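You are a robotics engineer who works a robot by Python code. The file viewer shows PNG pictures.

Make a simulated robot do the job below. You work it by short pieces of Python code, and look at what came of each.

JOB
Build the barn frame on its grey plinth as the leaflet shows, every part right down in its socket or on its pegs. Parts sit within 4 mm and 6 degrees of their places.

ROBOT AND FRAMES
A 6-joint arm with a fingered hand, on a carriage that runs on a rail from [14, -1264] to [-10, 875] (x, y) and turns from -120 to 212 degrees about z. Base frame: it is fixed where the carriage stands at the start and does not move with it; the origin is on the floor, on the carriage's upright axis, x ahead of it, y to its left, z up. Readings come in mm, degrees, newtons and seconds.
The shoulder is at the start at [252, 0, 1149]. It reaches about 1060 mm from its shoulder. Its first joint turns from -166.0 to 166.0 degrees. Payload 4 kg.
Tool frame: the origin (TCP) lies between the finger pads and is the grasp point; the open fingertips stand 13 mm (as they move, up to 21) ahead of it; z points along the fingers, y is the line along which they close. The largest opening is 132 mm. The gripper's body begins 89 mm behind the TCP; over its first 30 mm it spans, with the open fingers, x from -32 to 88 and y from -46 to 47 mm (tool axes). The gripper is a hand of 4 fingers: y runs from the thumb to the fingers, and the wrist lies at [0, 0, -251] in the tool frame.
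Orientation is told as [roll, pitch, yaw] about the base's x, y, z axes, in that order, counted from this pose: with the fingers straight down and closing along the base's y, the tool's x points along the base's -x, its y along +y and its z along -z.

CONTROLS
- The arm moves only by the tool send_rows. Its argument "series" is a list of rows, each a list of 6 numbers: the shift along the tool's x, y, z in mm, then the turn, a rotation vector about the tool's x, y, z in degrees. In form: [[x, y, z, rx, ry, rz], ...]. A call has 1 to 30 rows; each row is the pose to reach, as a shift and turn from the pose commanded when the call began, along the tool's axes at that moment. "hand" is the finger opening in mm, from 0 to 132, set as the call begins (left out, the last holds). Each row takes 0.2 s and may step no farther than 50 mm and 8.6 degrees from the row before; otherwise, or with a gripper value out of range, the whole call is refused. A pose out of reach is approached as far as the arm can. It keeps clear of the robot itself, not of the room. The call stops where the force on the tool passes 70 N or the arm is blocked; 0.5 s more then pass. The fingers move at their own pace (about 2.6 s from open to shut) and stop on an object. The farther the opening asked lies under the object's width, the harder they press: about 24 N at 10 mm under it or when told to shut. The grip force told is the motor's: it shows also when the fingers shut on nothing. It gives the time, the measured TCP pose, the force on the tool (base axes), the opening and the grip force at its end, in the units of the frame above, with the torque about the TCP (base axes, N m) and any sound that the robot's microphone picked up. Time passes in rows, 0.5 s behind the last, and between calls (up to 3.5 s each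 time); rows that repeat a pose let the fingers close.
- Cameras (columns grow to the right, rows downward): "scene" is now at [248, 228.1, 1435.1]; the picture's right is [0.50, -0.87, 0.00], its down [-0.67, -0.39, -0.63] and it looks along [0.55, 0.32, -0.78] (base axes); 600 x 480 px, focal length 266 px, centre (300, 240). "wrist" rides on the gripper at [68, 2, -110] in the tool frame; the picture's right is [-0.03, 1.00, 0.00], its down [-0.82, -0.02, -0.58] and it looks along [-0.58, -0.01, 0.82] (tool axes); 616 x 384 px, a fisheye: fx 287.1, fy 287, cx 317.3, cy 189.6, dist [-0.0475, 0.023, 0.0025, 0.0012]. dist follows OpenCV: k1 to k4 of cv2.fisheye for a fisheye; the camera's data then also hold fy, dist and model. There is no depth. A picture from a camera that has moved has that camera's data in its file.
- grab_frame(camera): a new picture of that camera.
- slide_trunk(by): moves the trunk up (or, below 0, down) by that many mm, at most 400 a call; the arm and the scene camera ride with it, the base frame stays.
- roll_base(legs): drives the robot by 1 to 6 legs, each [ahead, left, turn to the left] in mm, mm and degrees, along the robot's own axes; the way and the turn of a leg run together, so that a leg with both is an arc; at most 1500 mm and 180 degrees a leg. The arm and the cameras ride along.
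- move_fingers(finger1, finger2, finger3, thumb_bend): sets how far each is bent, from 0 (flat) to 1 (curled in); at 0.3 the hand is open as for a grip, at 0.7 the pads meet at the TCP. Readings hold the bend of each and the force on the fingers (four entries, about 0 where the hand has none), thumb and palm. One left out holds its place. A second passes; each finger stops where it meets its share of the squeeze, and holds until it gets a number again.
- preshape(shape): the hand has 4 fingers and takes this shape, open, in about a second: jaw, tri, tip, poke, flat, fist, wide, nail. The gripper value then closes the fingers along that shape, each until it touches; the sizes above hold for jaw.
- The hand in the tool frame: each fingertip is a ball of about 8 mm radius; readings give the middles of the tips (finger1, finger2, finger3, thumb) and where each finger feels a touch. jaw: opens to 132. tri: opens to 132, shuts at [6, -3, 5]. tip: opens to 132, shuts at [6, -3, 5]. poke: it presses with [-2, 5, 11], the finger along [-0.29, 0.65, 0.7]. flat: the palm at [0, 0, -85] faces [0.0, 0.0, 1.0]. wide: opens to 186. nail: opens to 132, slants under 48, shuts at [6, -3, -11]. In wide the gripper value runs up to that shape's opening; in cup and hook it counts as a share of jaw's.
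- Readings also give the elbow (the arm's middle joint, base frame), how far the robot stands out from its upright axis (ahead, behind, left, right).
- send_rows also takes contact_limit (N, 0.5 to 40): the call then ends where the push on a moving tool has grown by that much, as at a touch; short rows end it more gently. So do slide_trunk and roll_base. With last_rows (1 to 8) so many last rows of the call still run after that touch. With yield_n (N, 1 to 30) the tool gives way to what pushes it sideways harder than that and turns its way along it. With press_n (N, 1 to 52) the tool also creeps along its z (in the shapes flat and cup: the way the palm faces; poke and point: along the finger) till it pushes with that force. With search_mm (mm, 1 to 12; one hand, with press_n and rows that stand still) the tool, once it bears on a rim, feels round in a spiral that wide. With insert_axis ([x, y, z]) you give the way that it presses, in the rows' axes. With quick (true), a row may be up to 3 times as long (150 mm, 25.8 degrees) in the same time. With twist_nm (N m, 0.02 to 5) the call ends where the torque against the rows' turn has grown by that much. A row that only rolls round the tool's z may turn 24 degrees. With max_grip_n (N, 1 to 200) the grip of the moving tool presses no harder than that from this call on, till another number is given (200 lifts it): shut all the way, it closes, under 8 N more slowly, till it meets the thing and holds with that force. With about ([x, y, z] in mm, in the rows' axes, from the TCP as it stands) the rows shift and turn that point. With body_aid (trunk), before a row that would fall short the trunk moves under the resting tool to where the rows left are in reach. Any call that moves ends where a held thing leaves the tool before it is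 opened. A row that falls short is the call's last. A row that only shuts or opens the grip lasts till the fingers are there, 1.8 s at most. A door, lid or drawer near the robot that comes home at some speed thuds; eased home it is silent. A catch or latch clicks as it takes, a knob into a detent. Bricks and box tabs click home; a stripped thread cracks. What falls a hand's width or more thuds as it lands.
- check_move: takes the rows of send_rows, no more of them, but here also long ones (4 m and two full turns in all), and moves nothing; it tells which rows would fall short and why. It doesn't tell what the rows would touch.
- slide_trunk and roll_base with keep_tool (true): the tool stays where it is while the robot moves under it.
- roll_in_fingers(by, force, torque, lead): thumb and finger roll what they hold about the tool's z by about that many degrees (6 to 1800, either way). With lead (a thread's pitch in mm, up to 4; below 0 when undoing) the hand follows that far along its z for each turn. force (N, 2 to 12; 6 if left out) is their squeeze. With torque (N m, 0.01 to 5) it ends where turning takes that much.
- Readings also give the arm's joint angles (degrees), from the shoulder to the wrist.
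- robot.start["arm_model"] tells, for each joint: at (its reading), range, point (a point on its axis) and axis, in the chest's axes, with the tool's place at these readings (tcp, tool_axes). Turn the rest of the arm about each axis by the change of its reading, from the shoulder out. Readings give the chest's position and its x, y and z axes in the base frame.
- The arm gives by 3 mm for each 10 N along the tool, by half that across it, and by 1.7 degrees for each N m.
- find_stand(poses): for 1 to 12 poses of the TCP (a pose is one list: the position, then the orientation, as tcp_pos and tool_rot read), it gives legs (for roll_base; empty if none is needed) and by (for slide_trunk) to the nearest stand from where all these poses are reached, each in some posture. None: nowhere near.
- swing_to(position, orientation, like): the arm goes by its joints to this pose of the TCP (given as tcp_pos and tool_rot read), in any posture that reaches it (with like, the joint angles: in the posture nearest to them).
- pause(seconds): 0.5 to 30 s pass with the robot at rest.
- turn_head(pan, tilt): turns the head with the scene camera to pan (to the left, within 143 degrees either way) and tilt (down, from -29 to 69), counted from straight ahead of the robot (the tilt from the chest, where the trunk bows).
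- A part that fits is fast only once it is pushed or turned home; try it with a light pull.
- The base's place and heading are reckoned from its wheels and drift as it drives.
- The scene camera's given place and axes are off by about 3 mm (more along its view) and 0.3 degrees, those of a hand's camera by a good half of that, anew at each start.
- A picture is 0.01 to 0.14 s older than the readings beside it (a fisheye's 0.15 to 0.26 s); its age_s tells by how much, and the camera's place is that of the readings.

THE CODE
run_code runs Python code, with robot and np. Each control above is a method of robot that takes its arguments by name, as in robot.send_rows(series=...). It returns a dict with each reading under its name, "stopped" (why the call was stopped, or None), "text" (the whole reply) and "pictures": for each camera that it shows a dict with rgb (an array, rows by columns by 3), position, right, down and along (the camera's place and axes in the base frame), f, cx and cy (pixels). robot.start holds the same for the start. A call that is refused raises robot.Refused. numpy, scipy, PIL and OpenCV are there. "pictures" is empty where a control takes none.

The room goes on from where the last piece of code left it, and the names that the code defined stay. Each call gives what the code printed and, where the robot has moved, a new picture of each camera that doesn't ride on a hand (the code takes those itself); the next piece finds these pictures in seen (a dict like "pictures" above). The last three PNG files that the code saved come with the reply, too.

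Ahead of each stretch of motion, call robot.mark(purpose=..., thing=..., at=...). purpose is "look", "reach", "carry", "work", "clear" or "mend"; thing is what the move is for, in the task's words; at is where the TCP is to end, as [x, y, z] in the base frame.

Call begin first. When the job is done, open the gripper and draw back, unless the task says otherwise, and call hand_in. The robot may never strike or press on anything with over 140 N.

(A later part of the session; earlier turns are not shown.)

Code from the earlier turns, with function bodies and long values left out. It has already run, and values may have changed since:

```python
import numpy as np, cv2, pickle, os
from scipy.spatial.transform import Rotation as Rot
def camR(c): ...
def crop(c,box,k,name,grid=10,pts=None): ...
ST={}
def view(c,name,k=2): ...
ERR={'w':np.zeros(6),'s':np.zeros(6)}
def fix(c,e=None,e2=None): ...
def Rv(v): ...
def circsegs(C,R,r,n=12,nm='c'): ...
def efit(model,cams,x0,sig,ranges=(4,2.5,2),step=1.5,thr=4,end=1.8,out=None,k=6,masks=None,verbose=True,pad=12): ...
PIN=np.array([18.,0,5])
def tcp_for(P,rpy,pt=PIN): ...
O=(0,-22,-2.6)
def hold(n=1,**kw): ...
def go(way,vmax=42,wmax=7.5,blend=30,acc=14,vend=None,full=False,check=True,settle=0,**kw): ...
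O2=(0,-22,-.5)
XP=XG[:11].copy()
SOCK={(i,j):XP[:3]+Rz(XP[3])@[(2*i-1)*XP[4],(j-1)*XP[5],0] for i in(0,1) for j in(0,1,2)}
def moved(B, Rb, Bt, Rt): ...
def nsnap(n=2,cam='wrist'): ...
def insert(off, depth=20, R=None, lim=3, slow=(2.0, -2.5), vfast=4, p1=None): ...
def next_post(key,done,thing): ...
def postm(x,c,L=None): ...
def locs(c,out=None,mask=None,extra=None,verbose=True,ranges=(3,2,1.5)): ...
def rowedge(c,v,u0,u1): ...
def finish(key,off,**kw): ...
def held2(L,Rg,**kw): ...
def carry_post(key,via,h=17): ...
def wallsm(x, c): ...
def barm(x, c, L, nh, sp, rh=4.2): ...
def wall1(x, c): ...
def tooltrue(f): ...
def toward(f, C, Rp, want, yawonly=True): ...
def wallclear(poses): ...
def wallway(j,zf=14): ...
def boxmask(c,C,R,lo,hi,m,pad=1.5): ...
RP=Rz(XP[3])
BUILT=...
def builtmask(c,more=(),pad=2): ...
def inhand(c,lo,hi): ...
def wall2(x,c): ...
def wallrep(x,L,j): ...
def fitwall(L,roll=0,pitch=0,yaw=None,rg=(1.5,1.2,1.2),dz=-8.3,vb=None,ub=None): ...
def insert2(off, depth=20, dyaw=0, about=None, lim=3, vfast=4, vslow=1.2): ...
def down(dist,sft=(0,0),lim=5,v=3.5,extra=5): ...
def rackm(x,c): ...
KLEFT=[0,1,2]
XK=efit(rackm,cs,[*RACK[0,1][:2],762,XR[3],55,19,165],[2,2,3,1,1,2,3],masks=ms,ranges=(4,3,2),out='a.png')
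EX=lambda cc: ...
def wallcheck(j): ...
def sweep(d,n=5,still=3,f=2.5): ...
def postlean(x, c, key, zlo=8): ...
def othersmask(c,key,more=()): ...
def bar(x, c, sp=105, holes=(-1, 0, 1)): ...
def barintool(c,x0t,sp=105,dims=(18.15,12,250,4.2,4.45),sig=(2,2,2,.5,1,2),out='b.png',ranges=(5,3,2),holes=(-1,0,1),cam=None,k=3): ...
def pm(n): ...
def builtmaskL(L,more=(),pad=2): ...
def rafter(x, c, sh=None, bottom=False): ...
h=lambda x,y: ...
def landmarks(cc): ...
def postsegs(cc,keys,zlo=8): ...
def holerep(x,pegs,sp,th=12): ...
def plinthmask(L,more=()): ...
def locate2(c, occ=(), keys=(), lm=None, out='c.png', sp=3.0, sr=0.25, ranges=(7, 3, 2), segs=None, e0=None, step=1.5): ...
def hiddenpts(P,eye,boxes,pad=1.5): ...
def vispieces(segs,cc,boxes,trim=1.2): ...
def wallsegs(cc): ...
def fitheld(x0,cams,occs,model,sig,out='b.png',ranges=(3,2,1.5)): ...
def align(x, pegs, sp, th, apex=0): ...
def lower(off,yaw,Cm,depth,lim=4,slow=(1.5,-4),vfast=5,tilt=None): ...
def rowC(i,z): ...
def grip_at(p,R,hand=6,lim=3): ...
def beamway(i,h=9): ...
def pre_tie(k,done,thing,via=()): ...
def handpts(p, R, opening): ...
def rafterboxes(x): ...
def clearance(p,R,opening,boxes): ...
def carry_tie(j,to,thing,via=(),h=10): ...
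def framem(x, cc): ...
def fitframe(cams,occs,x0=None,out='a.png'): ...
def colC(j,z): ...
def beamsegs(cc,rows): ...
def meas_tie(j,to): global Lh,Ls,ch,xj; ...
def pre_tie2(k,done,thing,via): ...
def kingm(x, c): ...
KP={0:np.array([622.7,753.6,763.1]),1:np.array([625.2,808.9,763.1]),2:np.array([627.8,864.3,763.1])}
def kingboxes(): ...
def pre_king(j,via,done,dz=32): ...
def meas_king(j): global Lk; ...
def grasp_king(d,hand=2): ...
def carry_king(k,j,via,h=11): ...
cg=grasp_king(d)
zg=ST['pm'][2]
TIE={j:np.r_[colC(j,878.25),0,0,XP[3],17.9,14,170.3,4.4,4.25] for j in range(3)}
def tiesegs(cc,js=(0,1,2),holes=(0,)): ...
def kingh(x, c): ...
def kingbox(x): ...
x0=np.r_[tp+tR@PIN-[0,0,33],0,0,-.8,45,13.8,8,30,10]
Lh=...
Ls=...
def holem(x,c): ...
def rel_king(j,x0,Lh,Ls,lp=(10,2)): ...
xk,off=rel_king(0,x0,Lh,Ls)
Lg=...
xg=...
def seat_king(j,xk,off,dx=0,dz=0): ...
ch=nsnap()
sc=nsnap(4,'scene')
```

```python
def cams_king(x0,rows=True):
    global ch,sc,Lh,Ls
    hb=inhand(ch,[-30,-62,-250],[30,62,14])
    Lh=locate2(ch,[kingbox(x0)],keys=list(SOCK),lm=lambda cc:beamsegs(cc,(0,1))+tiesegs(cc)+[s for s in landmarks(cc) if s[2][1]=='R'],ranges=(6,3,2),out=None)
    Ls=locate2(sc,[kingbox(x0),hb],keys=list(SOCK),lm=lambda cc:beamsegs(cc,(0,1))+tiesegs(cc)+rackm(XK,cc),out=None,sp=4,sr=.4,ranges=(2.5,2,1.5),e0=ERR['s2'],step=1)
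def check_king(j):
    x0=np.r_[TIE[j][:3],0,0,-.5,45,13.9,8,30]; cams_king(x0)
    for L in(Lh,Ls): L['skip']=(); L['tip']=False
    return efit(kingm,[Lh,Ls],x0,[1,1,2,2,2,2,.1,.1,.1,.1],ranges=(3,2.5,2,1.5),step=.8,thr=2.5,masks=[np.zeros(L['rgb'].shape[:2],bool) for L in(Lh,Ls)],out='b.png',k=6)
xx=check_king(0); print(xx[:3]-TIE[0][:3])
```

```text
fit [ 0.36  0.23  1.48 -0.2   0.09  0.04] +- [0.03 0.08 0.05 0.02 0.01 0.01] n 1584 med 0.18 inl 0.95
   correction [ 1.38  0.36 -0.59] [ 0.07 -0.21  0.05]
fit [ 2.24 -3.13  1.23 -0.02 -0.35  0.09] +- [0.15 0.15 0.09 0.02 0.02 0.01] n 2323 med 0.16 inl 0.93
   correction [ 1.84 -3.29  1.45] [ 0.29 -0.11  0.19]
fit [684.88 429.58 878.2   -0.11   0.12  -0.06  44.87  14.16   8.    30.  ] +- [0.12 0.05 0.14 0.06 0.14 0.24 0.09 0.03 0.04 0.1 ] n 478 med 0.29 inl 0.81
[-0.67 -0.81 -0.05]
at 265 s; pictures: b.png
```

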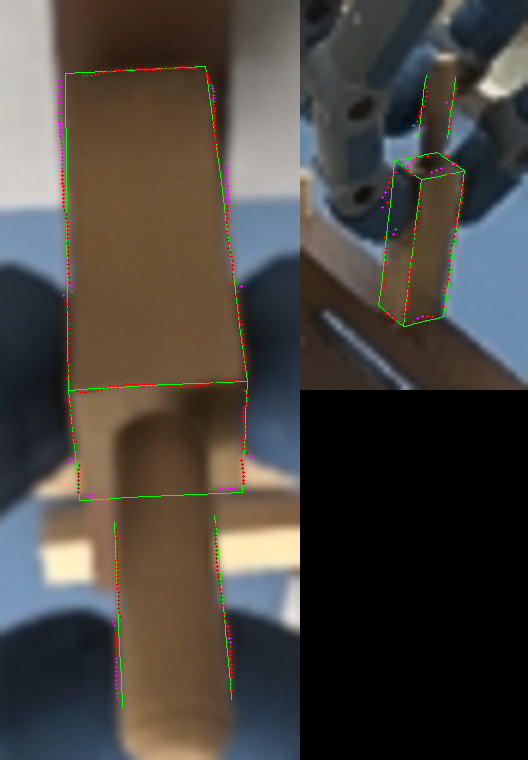

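```python
def kingbuilt(j): BUILT.extend([(TIE[j][:3],RP,[-7,-7,0],[7,7,45]),(TIE[j][:3],RP,[-4,-4,45],[4,4,75])])
kingbuilt(0); p=ST['p']
x,d=pre_king(1,[(p+[0,0,30],None),(p+[0,0,68],None),([660,700,960],O)],'first king post')
```

```text
t 270.7 stop: None | p [638.3, 808.7, 839.1] rot [0.0, -21.8, -2.5] | F [-0.8, -1.1, 0.0] T [-0.03, -0.02, 0.0] | gap 25.2 grip 0.1
    mean force: [0.16, -0.42, -0.12] / joints allow a turn about the tool's z of: [190.0, -150.0]
    arrival error [-1.7   0.47 -0.38] [0.01 0.2  0.1 ]
fit [ 0.18  0.78 -0.02 -0.07 -0.07  0.03] +- [0.09 0.07 0.04 0.02 0.02 0.01] n 901 med 0.19 inl 0.92
   correction [0.42 0.14 0.67] [-0.02 -0.07 -0.08]
fit [625.19 809.37 763.1    0.22   0.42  -2.79  44.85  13.77   7.98  30.  ] +- [0.09 0.07 0.1  0.08 0.28 0.32 0.29 0.05 0.07 0.1 ] n 209 med 0.14 inl 0.92
d [  1.77  -1.44 -34.07] pin [623.66 809.29 827.77]
at 271 s; pictures: scene, a.png, c.png, b.png
```

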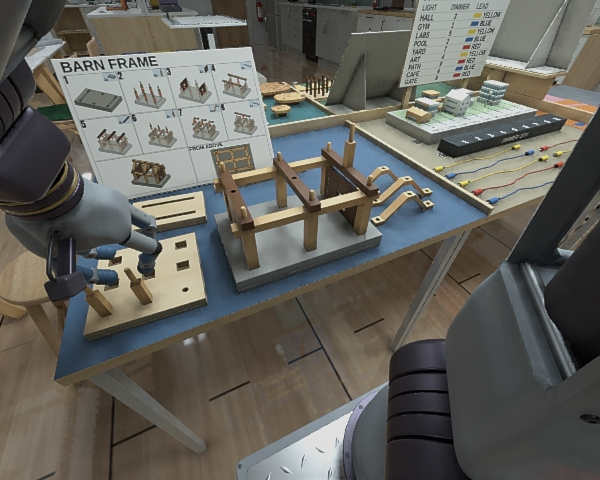

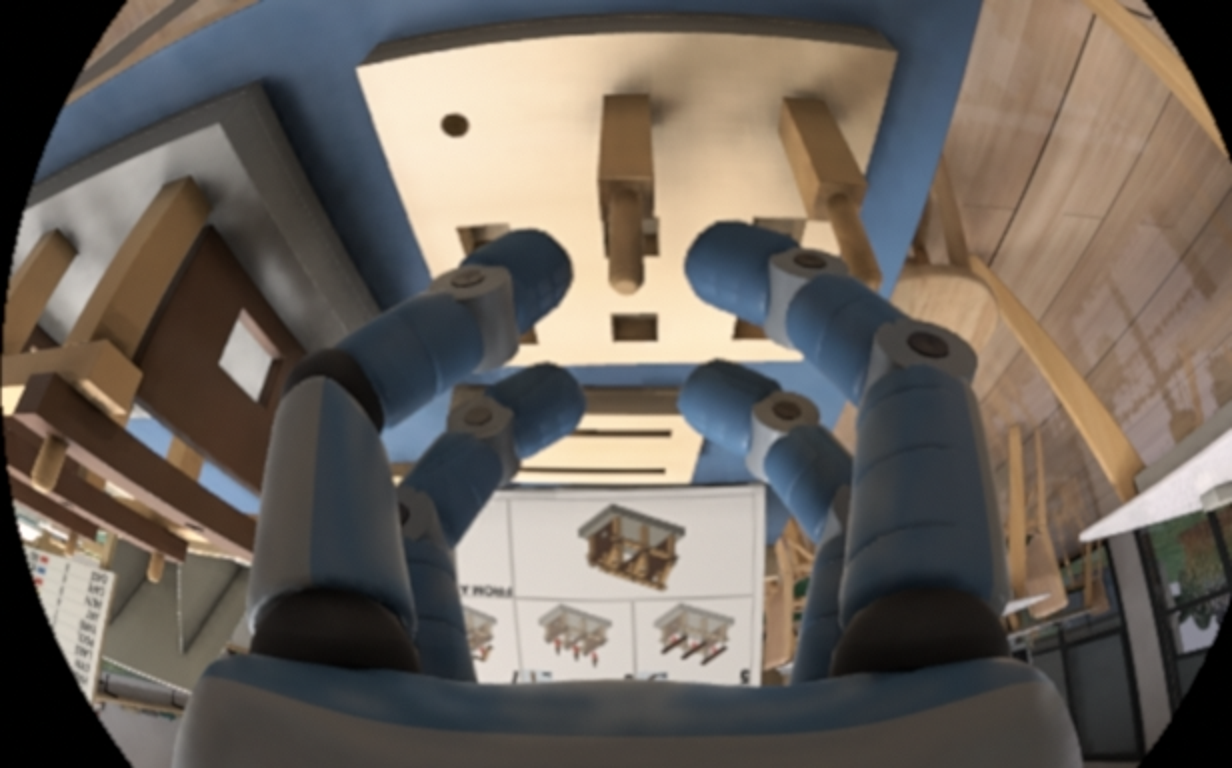

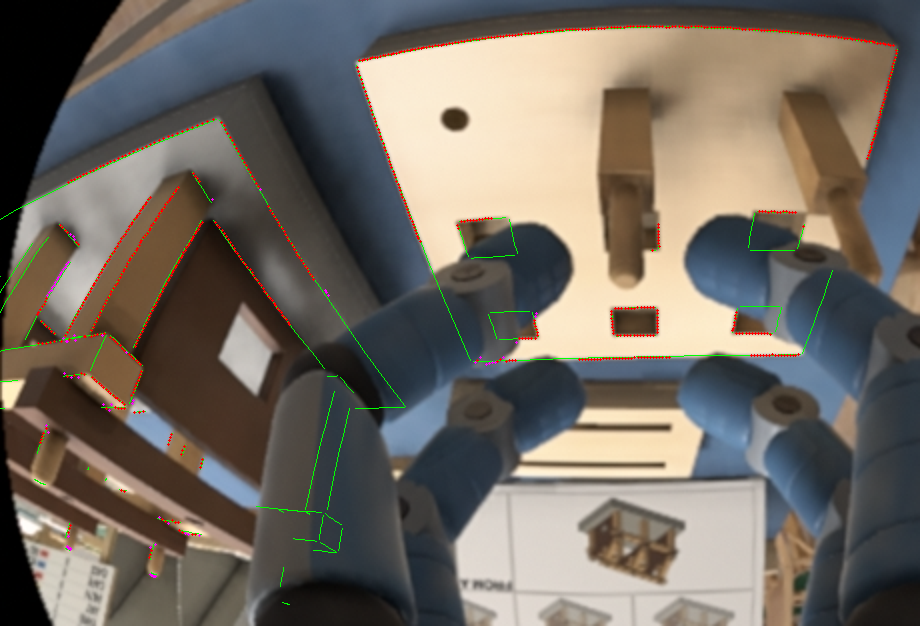

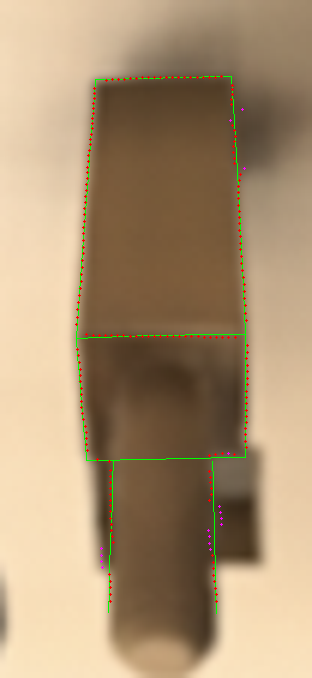

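```python
LPK=11.5
cg=grasp_king(d+[0,-.6,0]); zg=ST['pm'][2]
carry_king(1,1,[(640,765,925),(678,675,955),(686,590,950)],h=9)
def hover_king(j):
    global ch,sc
    ch=nsnap(); sc=nsnap(4,'scene'); view(ch,'a.png')
    tp,tR=tooltrue(fix(ch)); x0=np.r_[tp+tR@PIN-[0,0,33],0,0,-.8,45,13.9,8,30,11.3]
    cams_king(x0); r=rel_king(j,x0,Lh,Ls,lp=(11.3,.3)); print('expected foot z',763.1+ST['pm'][2]-zg); return r
xk,off=hover_king(1)
```

```text
t 272.8 stop: None | p [642.5, 805.5, 804.3] rot [0.0, -22.0, -2.6] | F [0.5, 0.3, 0.0] T [0.0, 0.01, 0.0] | gap 25.2 grip 0.0
    joints allow a turn about the tool's z of: [190.0, -150.0]
t 274.1 stop: None | p [642.5, 805.5, 804.3] rot [0.0, -21.8, -2.6] | F [-0.2, 0.3, -0.9] T [-0.01, 0.0, 0.0] | gap 8.9 grip 4.1
   ff [0.2, 0.0, 0.1, 0.0, 0.2, 0.1] tips [[17.7, 14.5, 5.0], [-18.7, 8.1, 5.4], [-18.4, -6.9, 5.1], [18.4, -15.4, 5.7]] bend [0.66, 0.7, 0.7, 0.65]
    mean force: [-0.16, 0.31, 0.11] / joints allow a turn about the tool's z of: [190.0, -150.0]
Traceback (most recent call last):
  File "code121", line 2, in <module>
    cg=grasp_king(d+[0,-.6,0]); zg=ST['pm'][2]
  File "code114", line 6, in grasp_king
    if r['grip_force']<5: raise RuntimeError('no grip')
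                          ^^^^^^^^^^^^^^^^^^^^^^^^^^^^^
RuntimeError: no grip
at 274 s; pictures: scene
```

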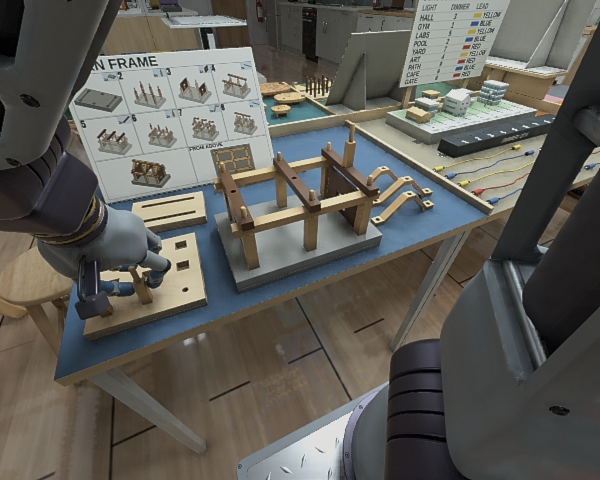

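```python
r=robot.grab_frame(camera='wrist'); print(r['text'][:1500]); cg=nsnap(); view(cg,'a.png')
```

```text
taken
at 274 s; pictures: a.png
```

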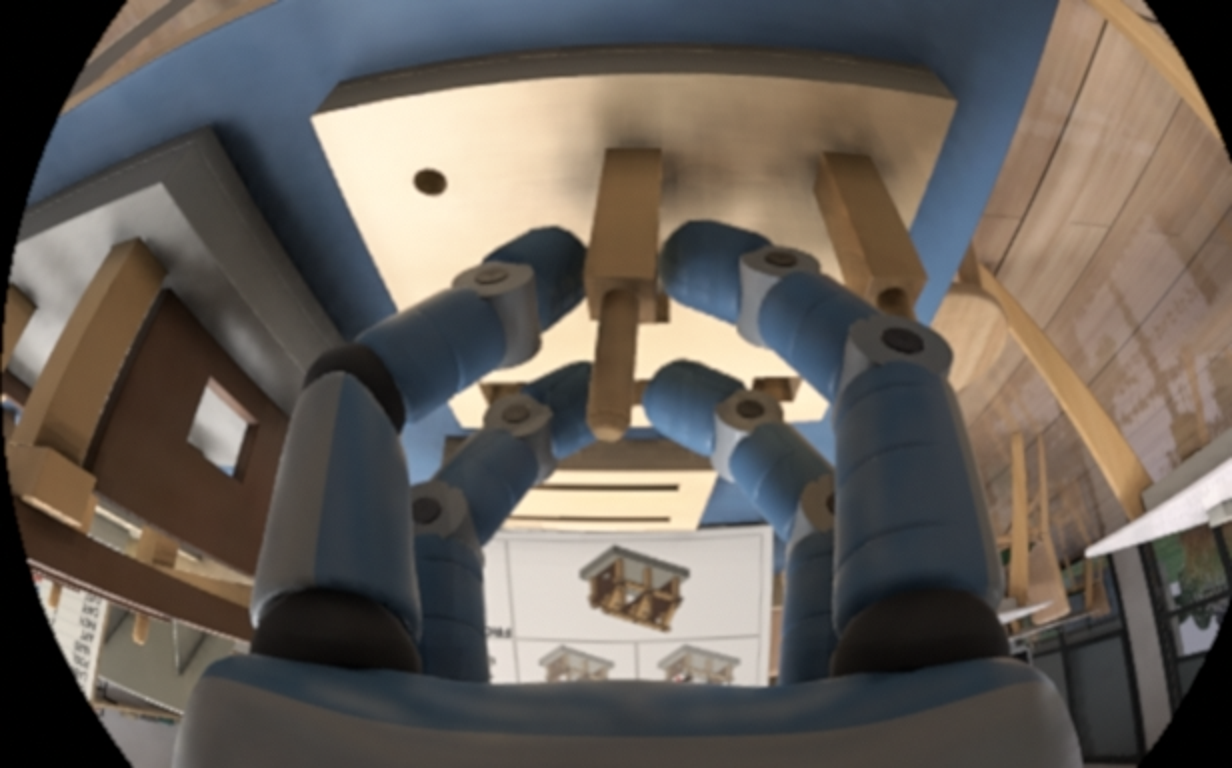

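```python
def in_rack(cg,k,lean=0):
    Lg=locate2(cg,[kingbox(np.r_[KP[j],0,0,-2.6]) for j in KLEFT],keys=list(SOCK),lm=lambda cc:rackm(XK,cc)+beamsegs(cc,(0,1)),out=None); Lg['skip']=(); Lg['tip']=False
    xg=efit(kingm,[Lg],[*KP[k]+[0,0,.3],lean,0,-2.6,45,13.9,8,30],[1,1,.3,3,2,2,.2,.2,.2,.1],ranges=(6,4,2.5,2,1.5),step=1,thr=2.5,out='b.png',k=6,masks=[np.zeros((384,616),bool)])
    print('shoulder in cam',camR(Lg)@(xg[:3]+Rv(xg[3:6])@[0,0,45]-Lg['position']),'foot in cam',camR(Lg)@(xg[:3]-Lg['position'])); return xg
xg=in_rack(cg,1,5)
```

```text
fit [0.81 1.19 0.94 0.06 0.03 0.08] +- [0.09 0.07 0.03 0.02 0.02 0.01] n 794 med 0.21 inl 0.87
   correction [1.49 0.71 0.5 ] [ 0.09  0.05 -0.02]
fit [625.37 809.01 763.6    4.24  -0.18  -3.54  45.22  14.03   7.83  30.  ] +- [0.2  0.03 0.27 0.04 0.21 0.16 0.15 0.05 0.05 0.1 ] n 385 med 0.27 inl 0.85
shoulder in cam [ -3.02 -16.3  115.43] foot in cam [ -0.28 -54.01 139.82]
at 274 s; pictures: b.png
```

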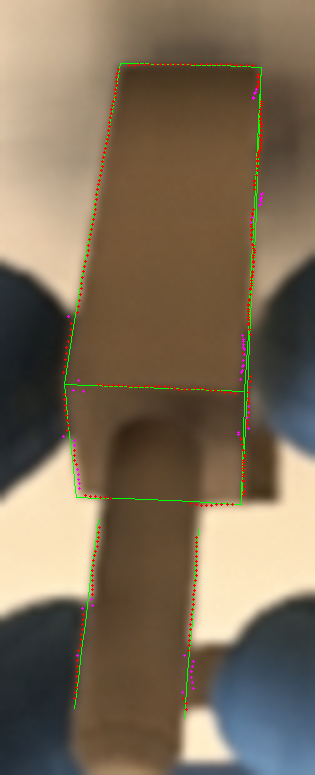

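```python
r=hold(2,full=True); cg=nsnap(); view(cg,'a.png'); xg=in_rack(cg,1,1)
```

```text
t 274.8 stop: None | p [642.5, 805.5, 804.3] rot [0.0, -21.8, -2.6] | F [-0.2, 0.6, 0.4] T [0.0, -0.02, 0.02] | gap 7.5 grip 24.3
   ff [21.3, 0.1, 0.0, 0.0, 21.2, 0.0] tips [[17.6, 11.6, 5.4], [-17.5, 5.6, 3.5], [-18.0, -5.1, 3.4], [18.3, -11.4, 3.9]] bend [0.68, 0.72, 0.72, 0.66]
    mean force: [-0.09, 0.06, -0.35] / touch: [[18.1, 7.6, 5.2], -, -, [17.9, -7.7, 3.7]] / joints allow a turn about the tool's z of: [190.0, -150.0]
fit [0.7  1.16 1.11 0.09 0.02 0.08] +- [0.09 0.07 0.04 0.02 0.02 0.01] n 785 med 0.24 inl 0.87
   correction [1.6  0.59 0.38] [ 0.08  0.09 -0.03]
fit [625.95 808.19 763.55   2.53  -0.19  -2.34  45.04  14.12   8.03  30.  ] +- [0.2  0.03 0.27 0.04 0.21 0.14 0.15 0.05 0.05 0.1 ] n 384 med 0.22 inl 0.90
shoulder in cam [ -2.43 -15.77 115.72] foot in cam [ -1.02 -53.5  140.2 ]
at 275 s; pictures: scene, a.png, b.png
```

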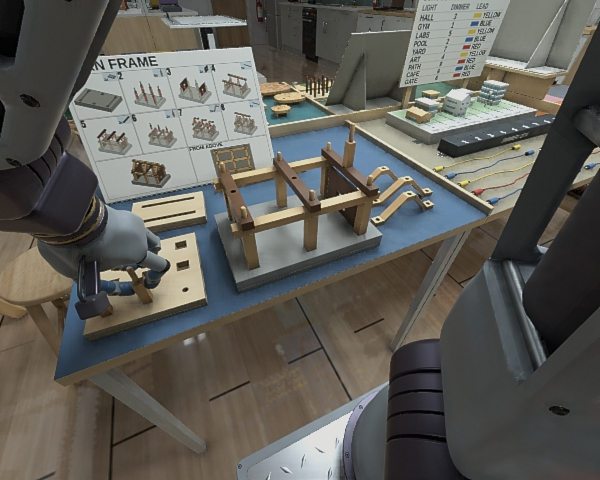

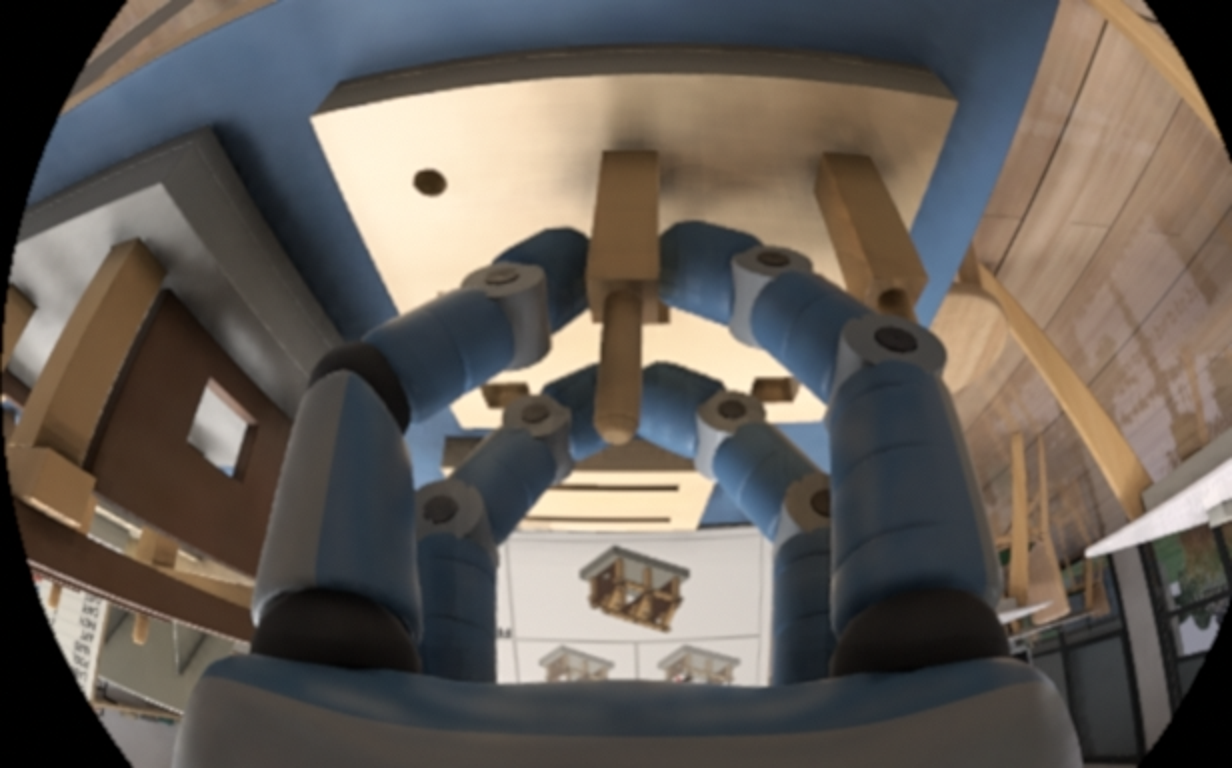

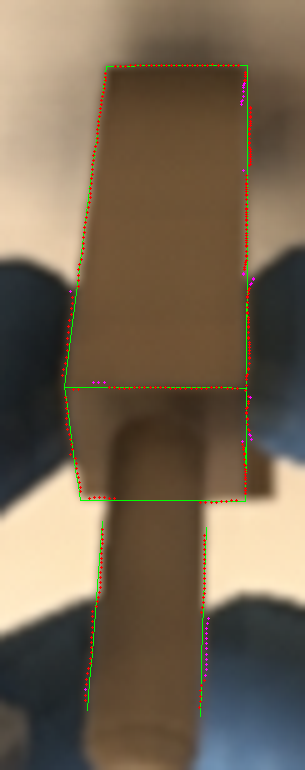

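```python
def carry_king2(k,j,xg,via,h=9):
    KLEFT.remove(k); Rk=Rv(xg[3:6]); H=TIE[j][:3]
    T,RT=moved(xg[:3]-Rk@[0,0,LPK],Rk,H+[0,0,h],Rv([0,xg[4],XP[3]]))
    robot.mark(purpose='carry',thing='king post',at=(T-[0,0,LPK+h]).tolist())
    way=[(ST['p']+[0,0,25],None),(ST['p']+[0,0,60],None)]+[(tcp_for(v,O2),RT) for v in via]+[(T+[0,0,8],RT),(T,RT)]
    r=go(way,vmax=36,acc=7,vend=7,blend=22,settle=2,full=True)
def hover_king(j,xg):
    global ch,sc
    ch=nsnap(); sc=nsnap(4,'scene'); view(ch,'a.png')
    f=fix(ch); g=Lg_
    Rk=camR(f).T@camR(g)@Rv(xg[3:6]); F=f['position']+camR(f).T@camR(g)@(xg[:3]-g['position'])
    x0=np.r_[F,Rot.from_matrix(Rk).as_rotvec(degrees=True),45,13.95,8,30,11.3]
    cams_king(x0); x0[:3]=Lh['position']+camR(Lh).T@camR(g)@(xg[:3]-g['position']); print('foot carried over',x0[:6])
    return rel_king(j,x0,Lh,Ls,lp=(11.3,.3))
def in_rack(cg,k,lean=0):
    global Lg_
    Lg_=Lg=locate2(cg,[kingbox(np.r_[KP[j],0,0,-2.6]) for j in KLEFT],keys=list(SOCK),lm=lambda cc:rackm(XK,cc)+beamsegs(cc,(0,1)),out=None); Lg['skip']=(); Lg['tip']=False
    xg=efit(kingm,[Lg],[*KP[k]+[0,0,.3],lean,0,-2.6,45,13.95,8,30],[1,1,.3,3,2,2,.2,.2,.2,.1],ranges=(6,4,2.5,2,1.5),step=1,thr=2.5,out='c.png',k=6,masks=[np.zeros((384,616),bool)])
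    print('shoulder in cam',camR(Lg)@(xg[:3]+Rv(xg[3:6])@[0,0,45]-Lg['position']),'foot in cam',camR(Lg)@(xg[:3]-Lg['position'])); return xg
xg=in_rack(cg,1,2)
carry_king2(1,1,xg,[(640,765,925),(678,675,955),(686,590,948)])
xk,off=hover_king(1,xg)
```

```text
fit [0.7  1.16 1.11 0.09 0.02 0.08] +- [0.09 0.07 0.04 0.02 0.02 0.01] n 785 med 0.24 inl 0.87
   correction [1.6  0.59 0.38] [ 0.08  0.09 -0.03]
fit [625.96 808.19 763.53   2.53  -0.18  -2.34  45.04  14.12   8.03  30.  ] +- [0.2  0.03 0.27 0.04 0.21 0.14 0.15 0.05 0.05 0.1 ] n 384 med 0.22 inl 0.90
shoulder in cam [ -2.43 -15.77 115.74] foot in cam [ -1.02 -53.51 140.21]
t 278.4 stop: None | p [702.4, 536.1, 939.3] rot [-2.9, -22.1, 0.2] | F [0.2, 0.6, -0.5] T [-0.02, 0.0, 0.02] | gap 7.5 grip 24.3
   ff [21.3, 0.0, 0.1, 0.0, 21.4, 0.0] tips [[17.6, 11.6, 5.4], [-17.5, 5.6, 3.5], [-18.0, -5.1, 3.4], [18.3, -11.4, 3.9]] bend [0.68, 0.72, 0.72, 0.66]
    mean force: [0.13, 0.05, -0.39] / touch: [[18.0, 6.9, 5.1], -, -, [18.2, -7.7, 3.1]] / joints allow a turn about the tool's z of: [250.0, -80.0]
    arrival error [ 0.11  0.72 -0.5 ] [-0.14 -0.15 -0.22]
fit [ 0.22  0.37 -0.46 -0.14  0.1   0.09] +- [0.04 0.08 0.07 0.02 0.01 0.01] n 1123 med 0.19 inl 0.98
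   correction [-0.18  0.25  0.55] [ 0.13 -0.15  0.04]
fit [ 2.11 -3.2   1.12 -0.03 -0.33  0.09] +- [0.15 0.16 0.09 0.02 0.02 0.01] n 2257 med 0.16 inl 0.94
   correction [ 1.87 -3.16  1.56] [ 0.28 -0.1   0.18]
foot carried over [685.94 533.69 899.41  -0.3   -0.37  -0.67]
hole seen at [[-0.77, -0.13, np.float64(4.23)], [-0.62, -0.53, np.float64(3.87)]]
fit [684.86 533.85 902.23  -0.91  -1.73  -0.41  45.05  13.91   7.92  30.    11.3 ] +- [0.32 0.06 0.4  0.06 0.2  0.28 0.1  0.07 0.05 0.1  0.1 ] n 296 med 0.25 inl 0.88
fit [685.88 533.77 900.87  -0.85  -1.24  -0.48  45.14  14.09   8.03  30.    11.64] +- [0.18 0.05 0.21 0.05 0.15 0.24 0.09 0.04 0.04 0.1  0.22] n 452 med 0.26 inl 0.90
peg end - hole [-0.29 -1.8  10.98] lean [-0.85 -1.24 -0.48] shoulder in cam [ -2.05 -15.29 113.77]
at 278 s; pictures: scene, c.png, a.png, b.png
```

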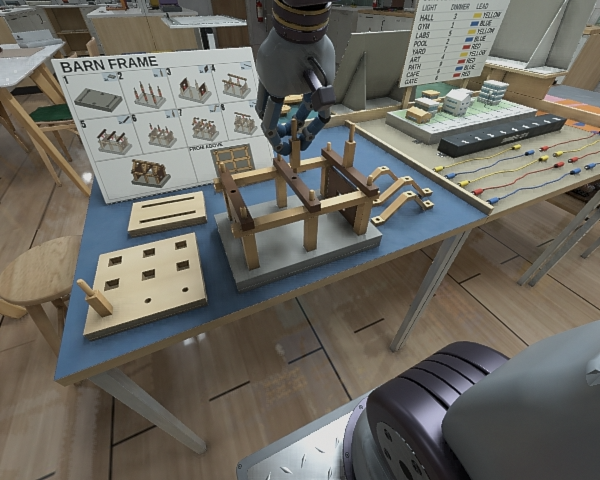

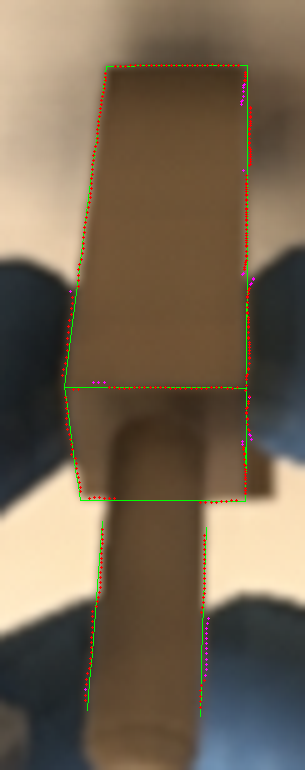

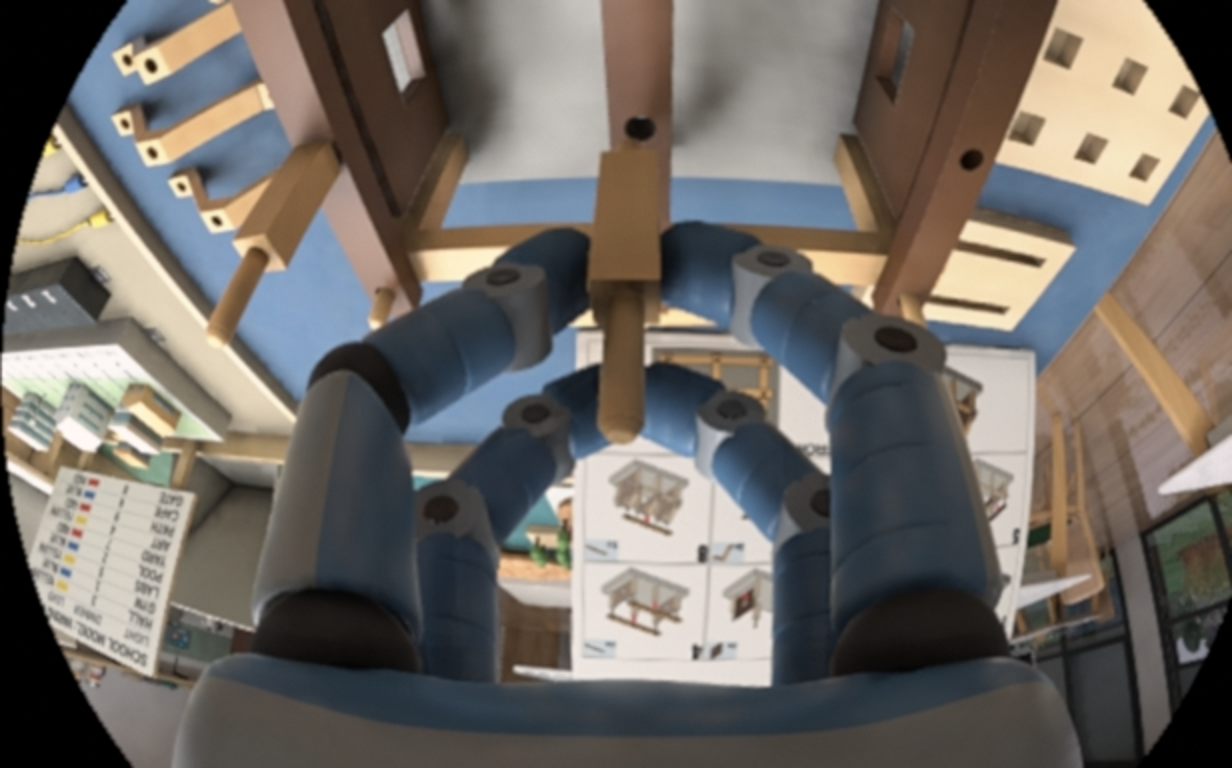

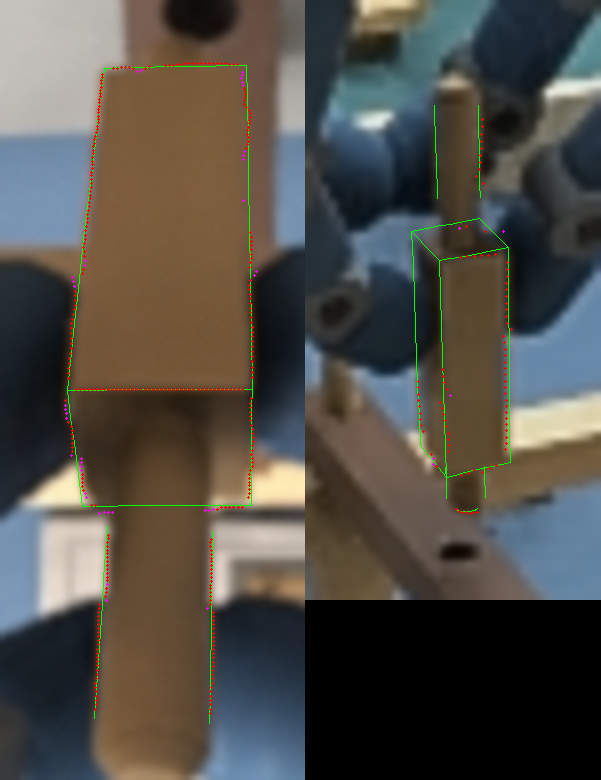

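```python
dd=seat_king(1,xk,off,.3,-.6)
ch=nsnap(); sc=nsnap(4,'scene'); xx=check_king(1); print(xx[:3]-TIE[1][:3])
```

```text
t 281.8 stop: stopped in row 14: the force on the tool changed by as much as was asked; the commanded pose now lies on the row's line, as far along as the tool got | p [703.3, 537.6, 917.2] rot [-1.9, -20.7, -0.2] | F [0.4, 0.5, 0.7] T [0.0, 0.01, -0.01] | gap 7.6 grip 24.1
   ff [22.2, 0.1, 0.0, 0.0, 22.2, 0.1] tips [[17.6, 11.6, 5.4], [-17.5, 5.6, 3.5], [-18.0, -5.1, 3.4], [18.3, -11.4, 3.9]] bend [0.68, 0.72, 0.72, 0.66]
    touch: [[18.1, 7.1, 4.6], -, -, [18.5, -7.3, 4.2]] / joints allow a turn about the tool's z of: [260.0, -80.0] / stopped in row 14: the force on the tool changed by as much as was asked; the commanded pose now lies on the row's line, as far along as the tool got
depth reached 11.4 of 11.5
fit [ 0.25 -0.22  0.27 -0.18 -0.02  0.13] +- [0.03 0.07 0.06 0.02 0.01 0.01] n 1013 med 0.19 inl 0.97
   correction [ 0.11  0.24 -0.34] [ 0.09 -0.18 -0.09]
fit [ 2.28 -3.35  1.12 -0.05 -0.34  0.1 ] +- [0.15 0.17 0.09 0.02 0.02 0.01] n 2132 med 0.16 inl 0.93
   correction [ 1.89 -3.36  1.68] [ 0.3  -0.08  0.18]
fit [684.26 535.31 879.8   -0.1   -0.82  -0.29  44.88  13.82   7.98  30.  ] +- [0.16 0.05 0.2  0.05 0.16 0.27 0.09 0.04 0.04 0.1 ] n 491 med 0.25 inl 0.85
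[-2.16 -0.09  1.55]
at 282 s; pictures: scene, b.png
```

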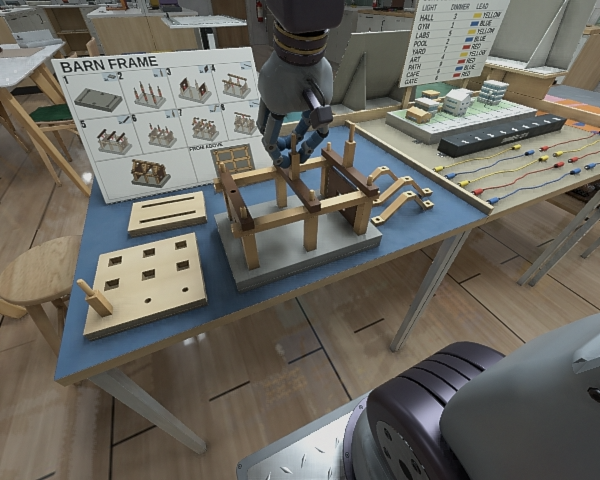

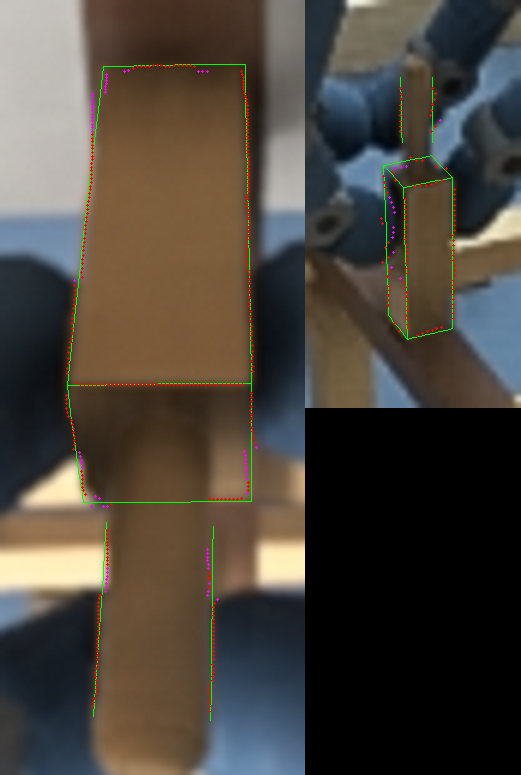

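```python
kingbuilt(1); p=ST['p']
x,d=pre_king(2,[(p+[0,0,30],None),(p+[0,0,72],None),([664,760,960],O)],'second king post')
```

```text
t 286.9 stop: None | p [645.0, 863.3, 837.9] rot [0.1, -22.0, -2.8] | F [-0.1, 0.4, -0.2] T [-0.01, 0.0, -0.03] | gap 25.1 grip 0.0
    mean force: [0.4, -0.05, -0.09] / joints allow a turn about the tool's z of: [190.0, -150.0]
    arrival error [ 2.4  -0.33 -1.58] [ 0.09 -0.   -0.16]
fit [ 1.28  0.38  0.45 -0.02 -0.03  0.09] +- [0.11 0.12 0.06 0.03 0.02 0.02] n 892 med 0.17 inl 0.92
   correction [0.68 1.23 0.09] [ 0.06 -0.02 -0.07]
fit [627.82 864.66 763.1    0.09   0.26  -2.85  44.78  13.8    7.98  30.  ] +- [0.09 0.06 0.1  0.07 0.28 0.31 0.28 0.05 0.07 0.1 ] n 212 med 0.14 inl 0.90
d [ -1.78  -0.76 -32.29] pin [629.97 864.04 826.66]
at 287 s; pictures: scene, a.png, c.png, b.png
```

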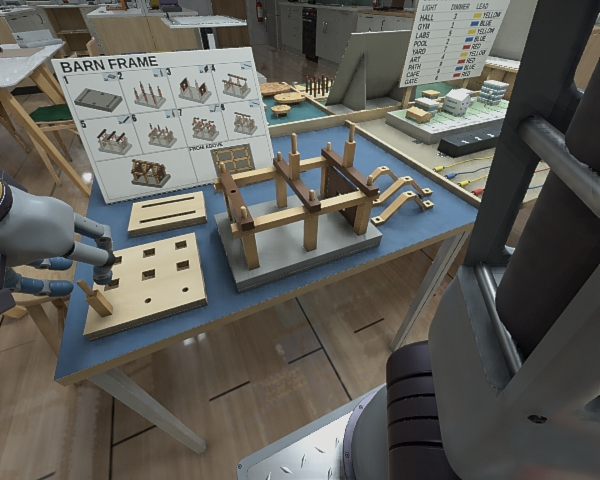

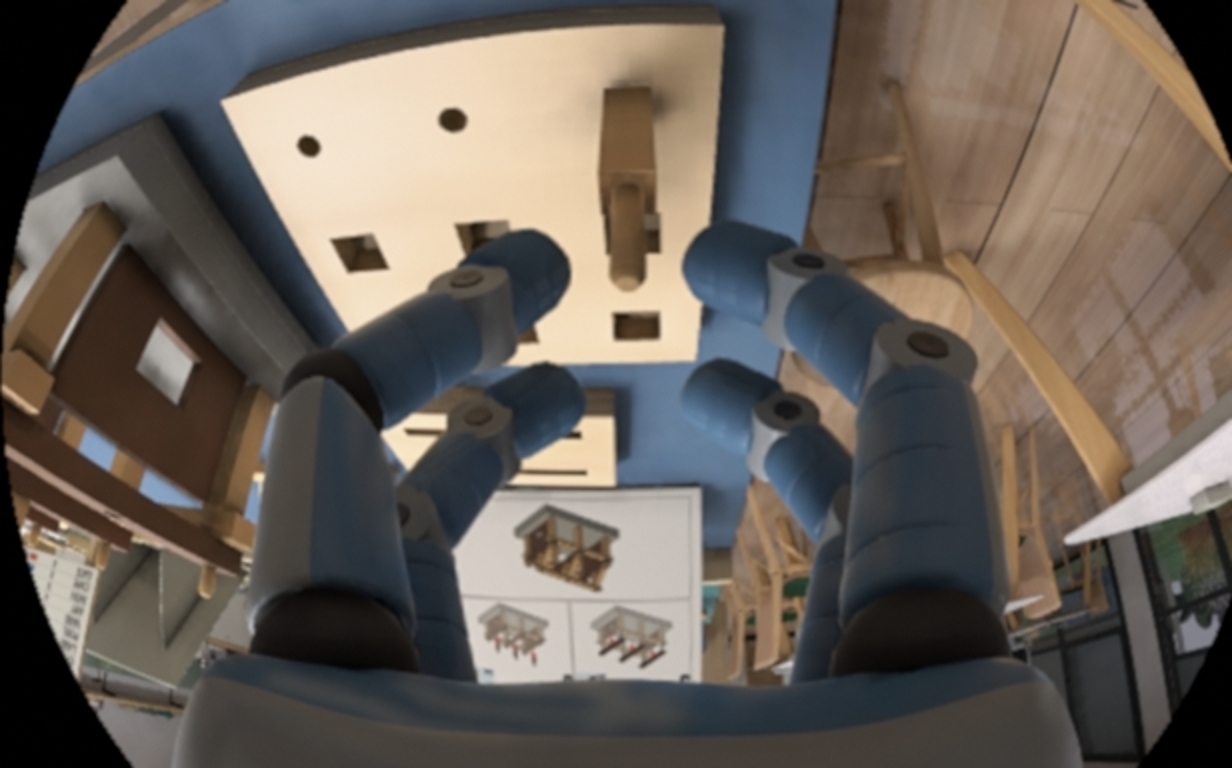

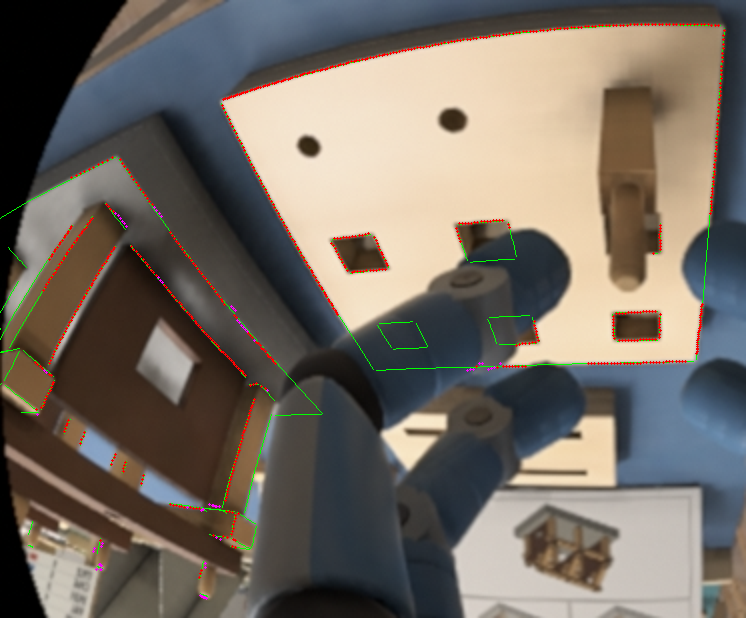

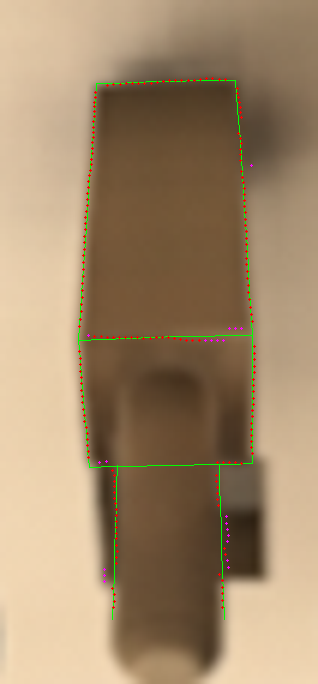

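```python
def grasp_king(d,hand=2):
    p=ST['p']+d
    r=go([(p+[0,0,-d[2]*.6],None),(p,None)],vmax=8,acc=5,blend=5,contact_limit=5)
    if r['stopped']: raise RuntimeError('touch')
    r=hold(3,hand=hand,full=True)
    if r['grip_force']<5: raise RuntimeError('no grip')
    return nsnap()
cg=grasp_king(d); xg=in_rack(cg,2,0)
assert abs(xg[3])<5 and abs(xg[4])<4
carry_king2(2,2,xg,[(645,805,915),(680,705,950)])
xk,off=hover_king(2,xg)
```

```text
t 288.7 stop: None | p [641.7, 860.4, 807.0] rot [0.1, -22.0, -2.8] | F [0.8, -0.1, -0.2] T [0.01, -0.02, -0.03] | gap 25.1 grip 0.1
    joints allow a turn about the tool's z of: [180.0, -150.0]
t 290.4 stop: None | p [641.6, 860.3, 807.1] rot [0.1, -22.0, -2.8] | F [0.0, 0.2, -0.6] T [0.02, 0.01, 0.01] | gap 6.3 grip 24.4
   ff [21.1, 0.0, 0.1, 0.0, 21.1, 0.0] tips [[17.6, 12.2, 3.5], [-18.3, 5.4, 3.9], [-18.1, -4.3, 4.2], [18.1, -12.5, 5.0]] bend [0.68, 0.71, 0.72, 0.67]
    mean force: [0.14, -0.14, 0.09] / touch: [[18.2, 6.9, 4.8], -, -, [18.4, -7.8, 4.6]] / joints allow a turn about the tool's z of: [180.0, -150.0]
fit [ 1.38  1.24  0.46  0.16 -0.05  0.  ] +- [0.1  0.09 0.07 0.03 0.03 0.02] n 688 med 0.16 inl 0.95
   correction [1.15 1.3  0.81] [-0.01  0.17 -0.04]
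fit [628.22 865.07 763.84   3.12  -1.21  -2.98  45.49  14.04   7.9   30.  ] +- [0.21 0.03 0.27 0.04 0.23 0.13 0.16 0.05 0.05 0.1 ] n 365 med 0.23 inl 0.90
shoulder in cam [ -1.86 -16.97 118.29] foot in cam [  0.2  -54.26 143.39]
t 293.7 stop: None | p [700.7, 639.7, 941.8] rot [-3.3, -22.0, 0.8] | F [0.7, 0.1, 0.4] T [0.02, 0.0, -0.02] | gap 6.3 grip 24.4
   ff [21.4, 0.1, 0.0, 0.0, 21.4, 0.1] tips [[17.6, 12.2, 3.5], [-18.3, 5.4, 3.9], [-18.1, -4.3, 4.2], [19.8, -11.0, 5.0]] bend [0.68, 0.71, 0.72, 0.67]
    mean force: [0.04, -0.25, 0.05] / touch: [[17.3, 7.1, 4.5], -, -, [18.3, -6.8, 4.0]] / joints allow a turn about the tool's z of: [230.0, -110.0]
    arrival error [-0.45  0.11  0.27] [ 0.13  0.07 -0.14]
fit [ 0.48 -1.17  0.59 -0.21  0.13 -0.12] +- [0.05 0.13 0.1  0.03 0.02 0.02] n 765 med 0.18 inl 0.96
   correction [-0.12  0.43 -1.32] [-0.04 -0.2   0.19]
fit [ 2.43 -3.15  1.15 -0.02 -0.36  0.09] +- [0.15 0.15 0.08 0.02 0.02 0.01] n 2263 med 0.16 inl 0.93
   correction [ 1.72 -3.45  1.51] [ 0.3  -0.11  0.2 ]
foot carried over [685.81 639.14 898.25   0.23  -1.34  -0.64]
hole seen at [[-0.24, -0.27, np.float64(4.2)], [0.5, -0.81, np.float64(3.9)]]
fit [685.38 639.33 898.89  -0.17  -0.92  -0.21  45.01  13.9    8.08  30.    11.3 ] +- [0.33 0.04 0.43 0.04 0.22 0.16 0.1  0.07 0.06 0.1  0.1 ] n 369 med 0.27 inl 0.88
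fit [685.3  639.34 898.94  -0.17  -0.91  -0.12  45.02  13.87   8.09  30.    11.62] +- [0.21 0.03 0.26 0.04 0.16 0.14 0.09 0.04 0.04 0.1  0.23] n 552 med 0.25 inl 0.91
peg end - hole [-1.8  -1.09  9.07] lean [-0.17 -0.91 -0.12] shoulder in cam [ -1.69 -16.51 117.68]
at 294 s; pictures: scene, c.png, a.png, b.png
```

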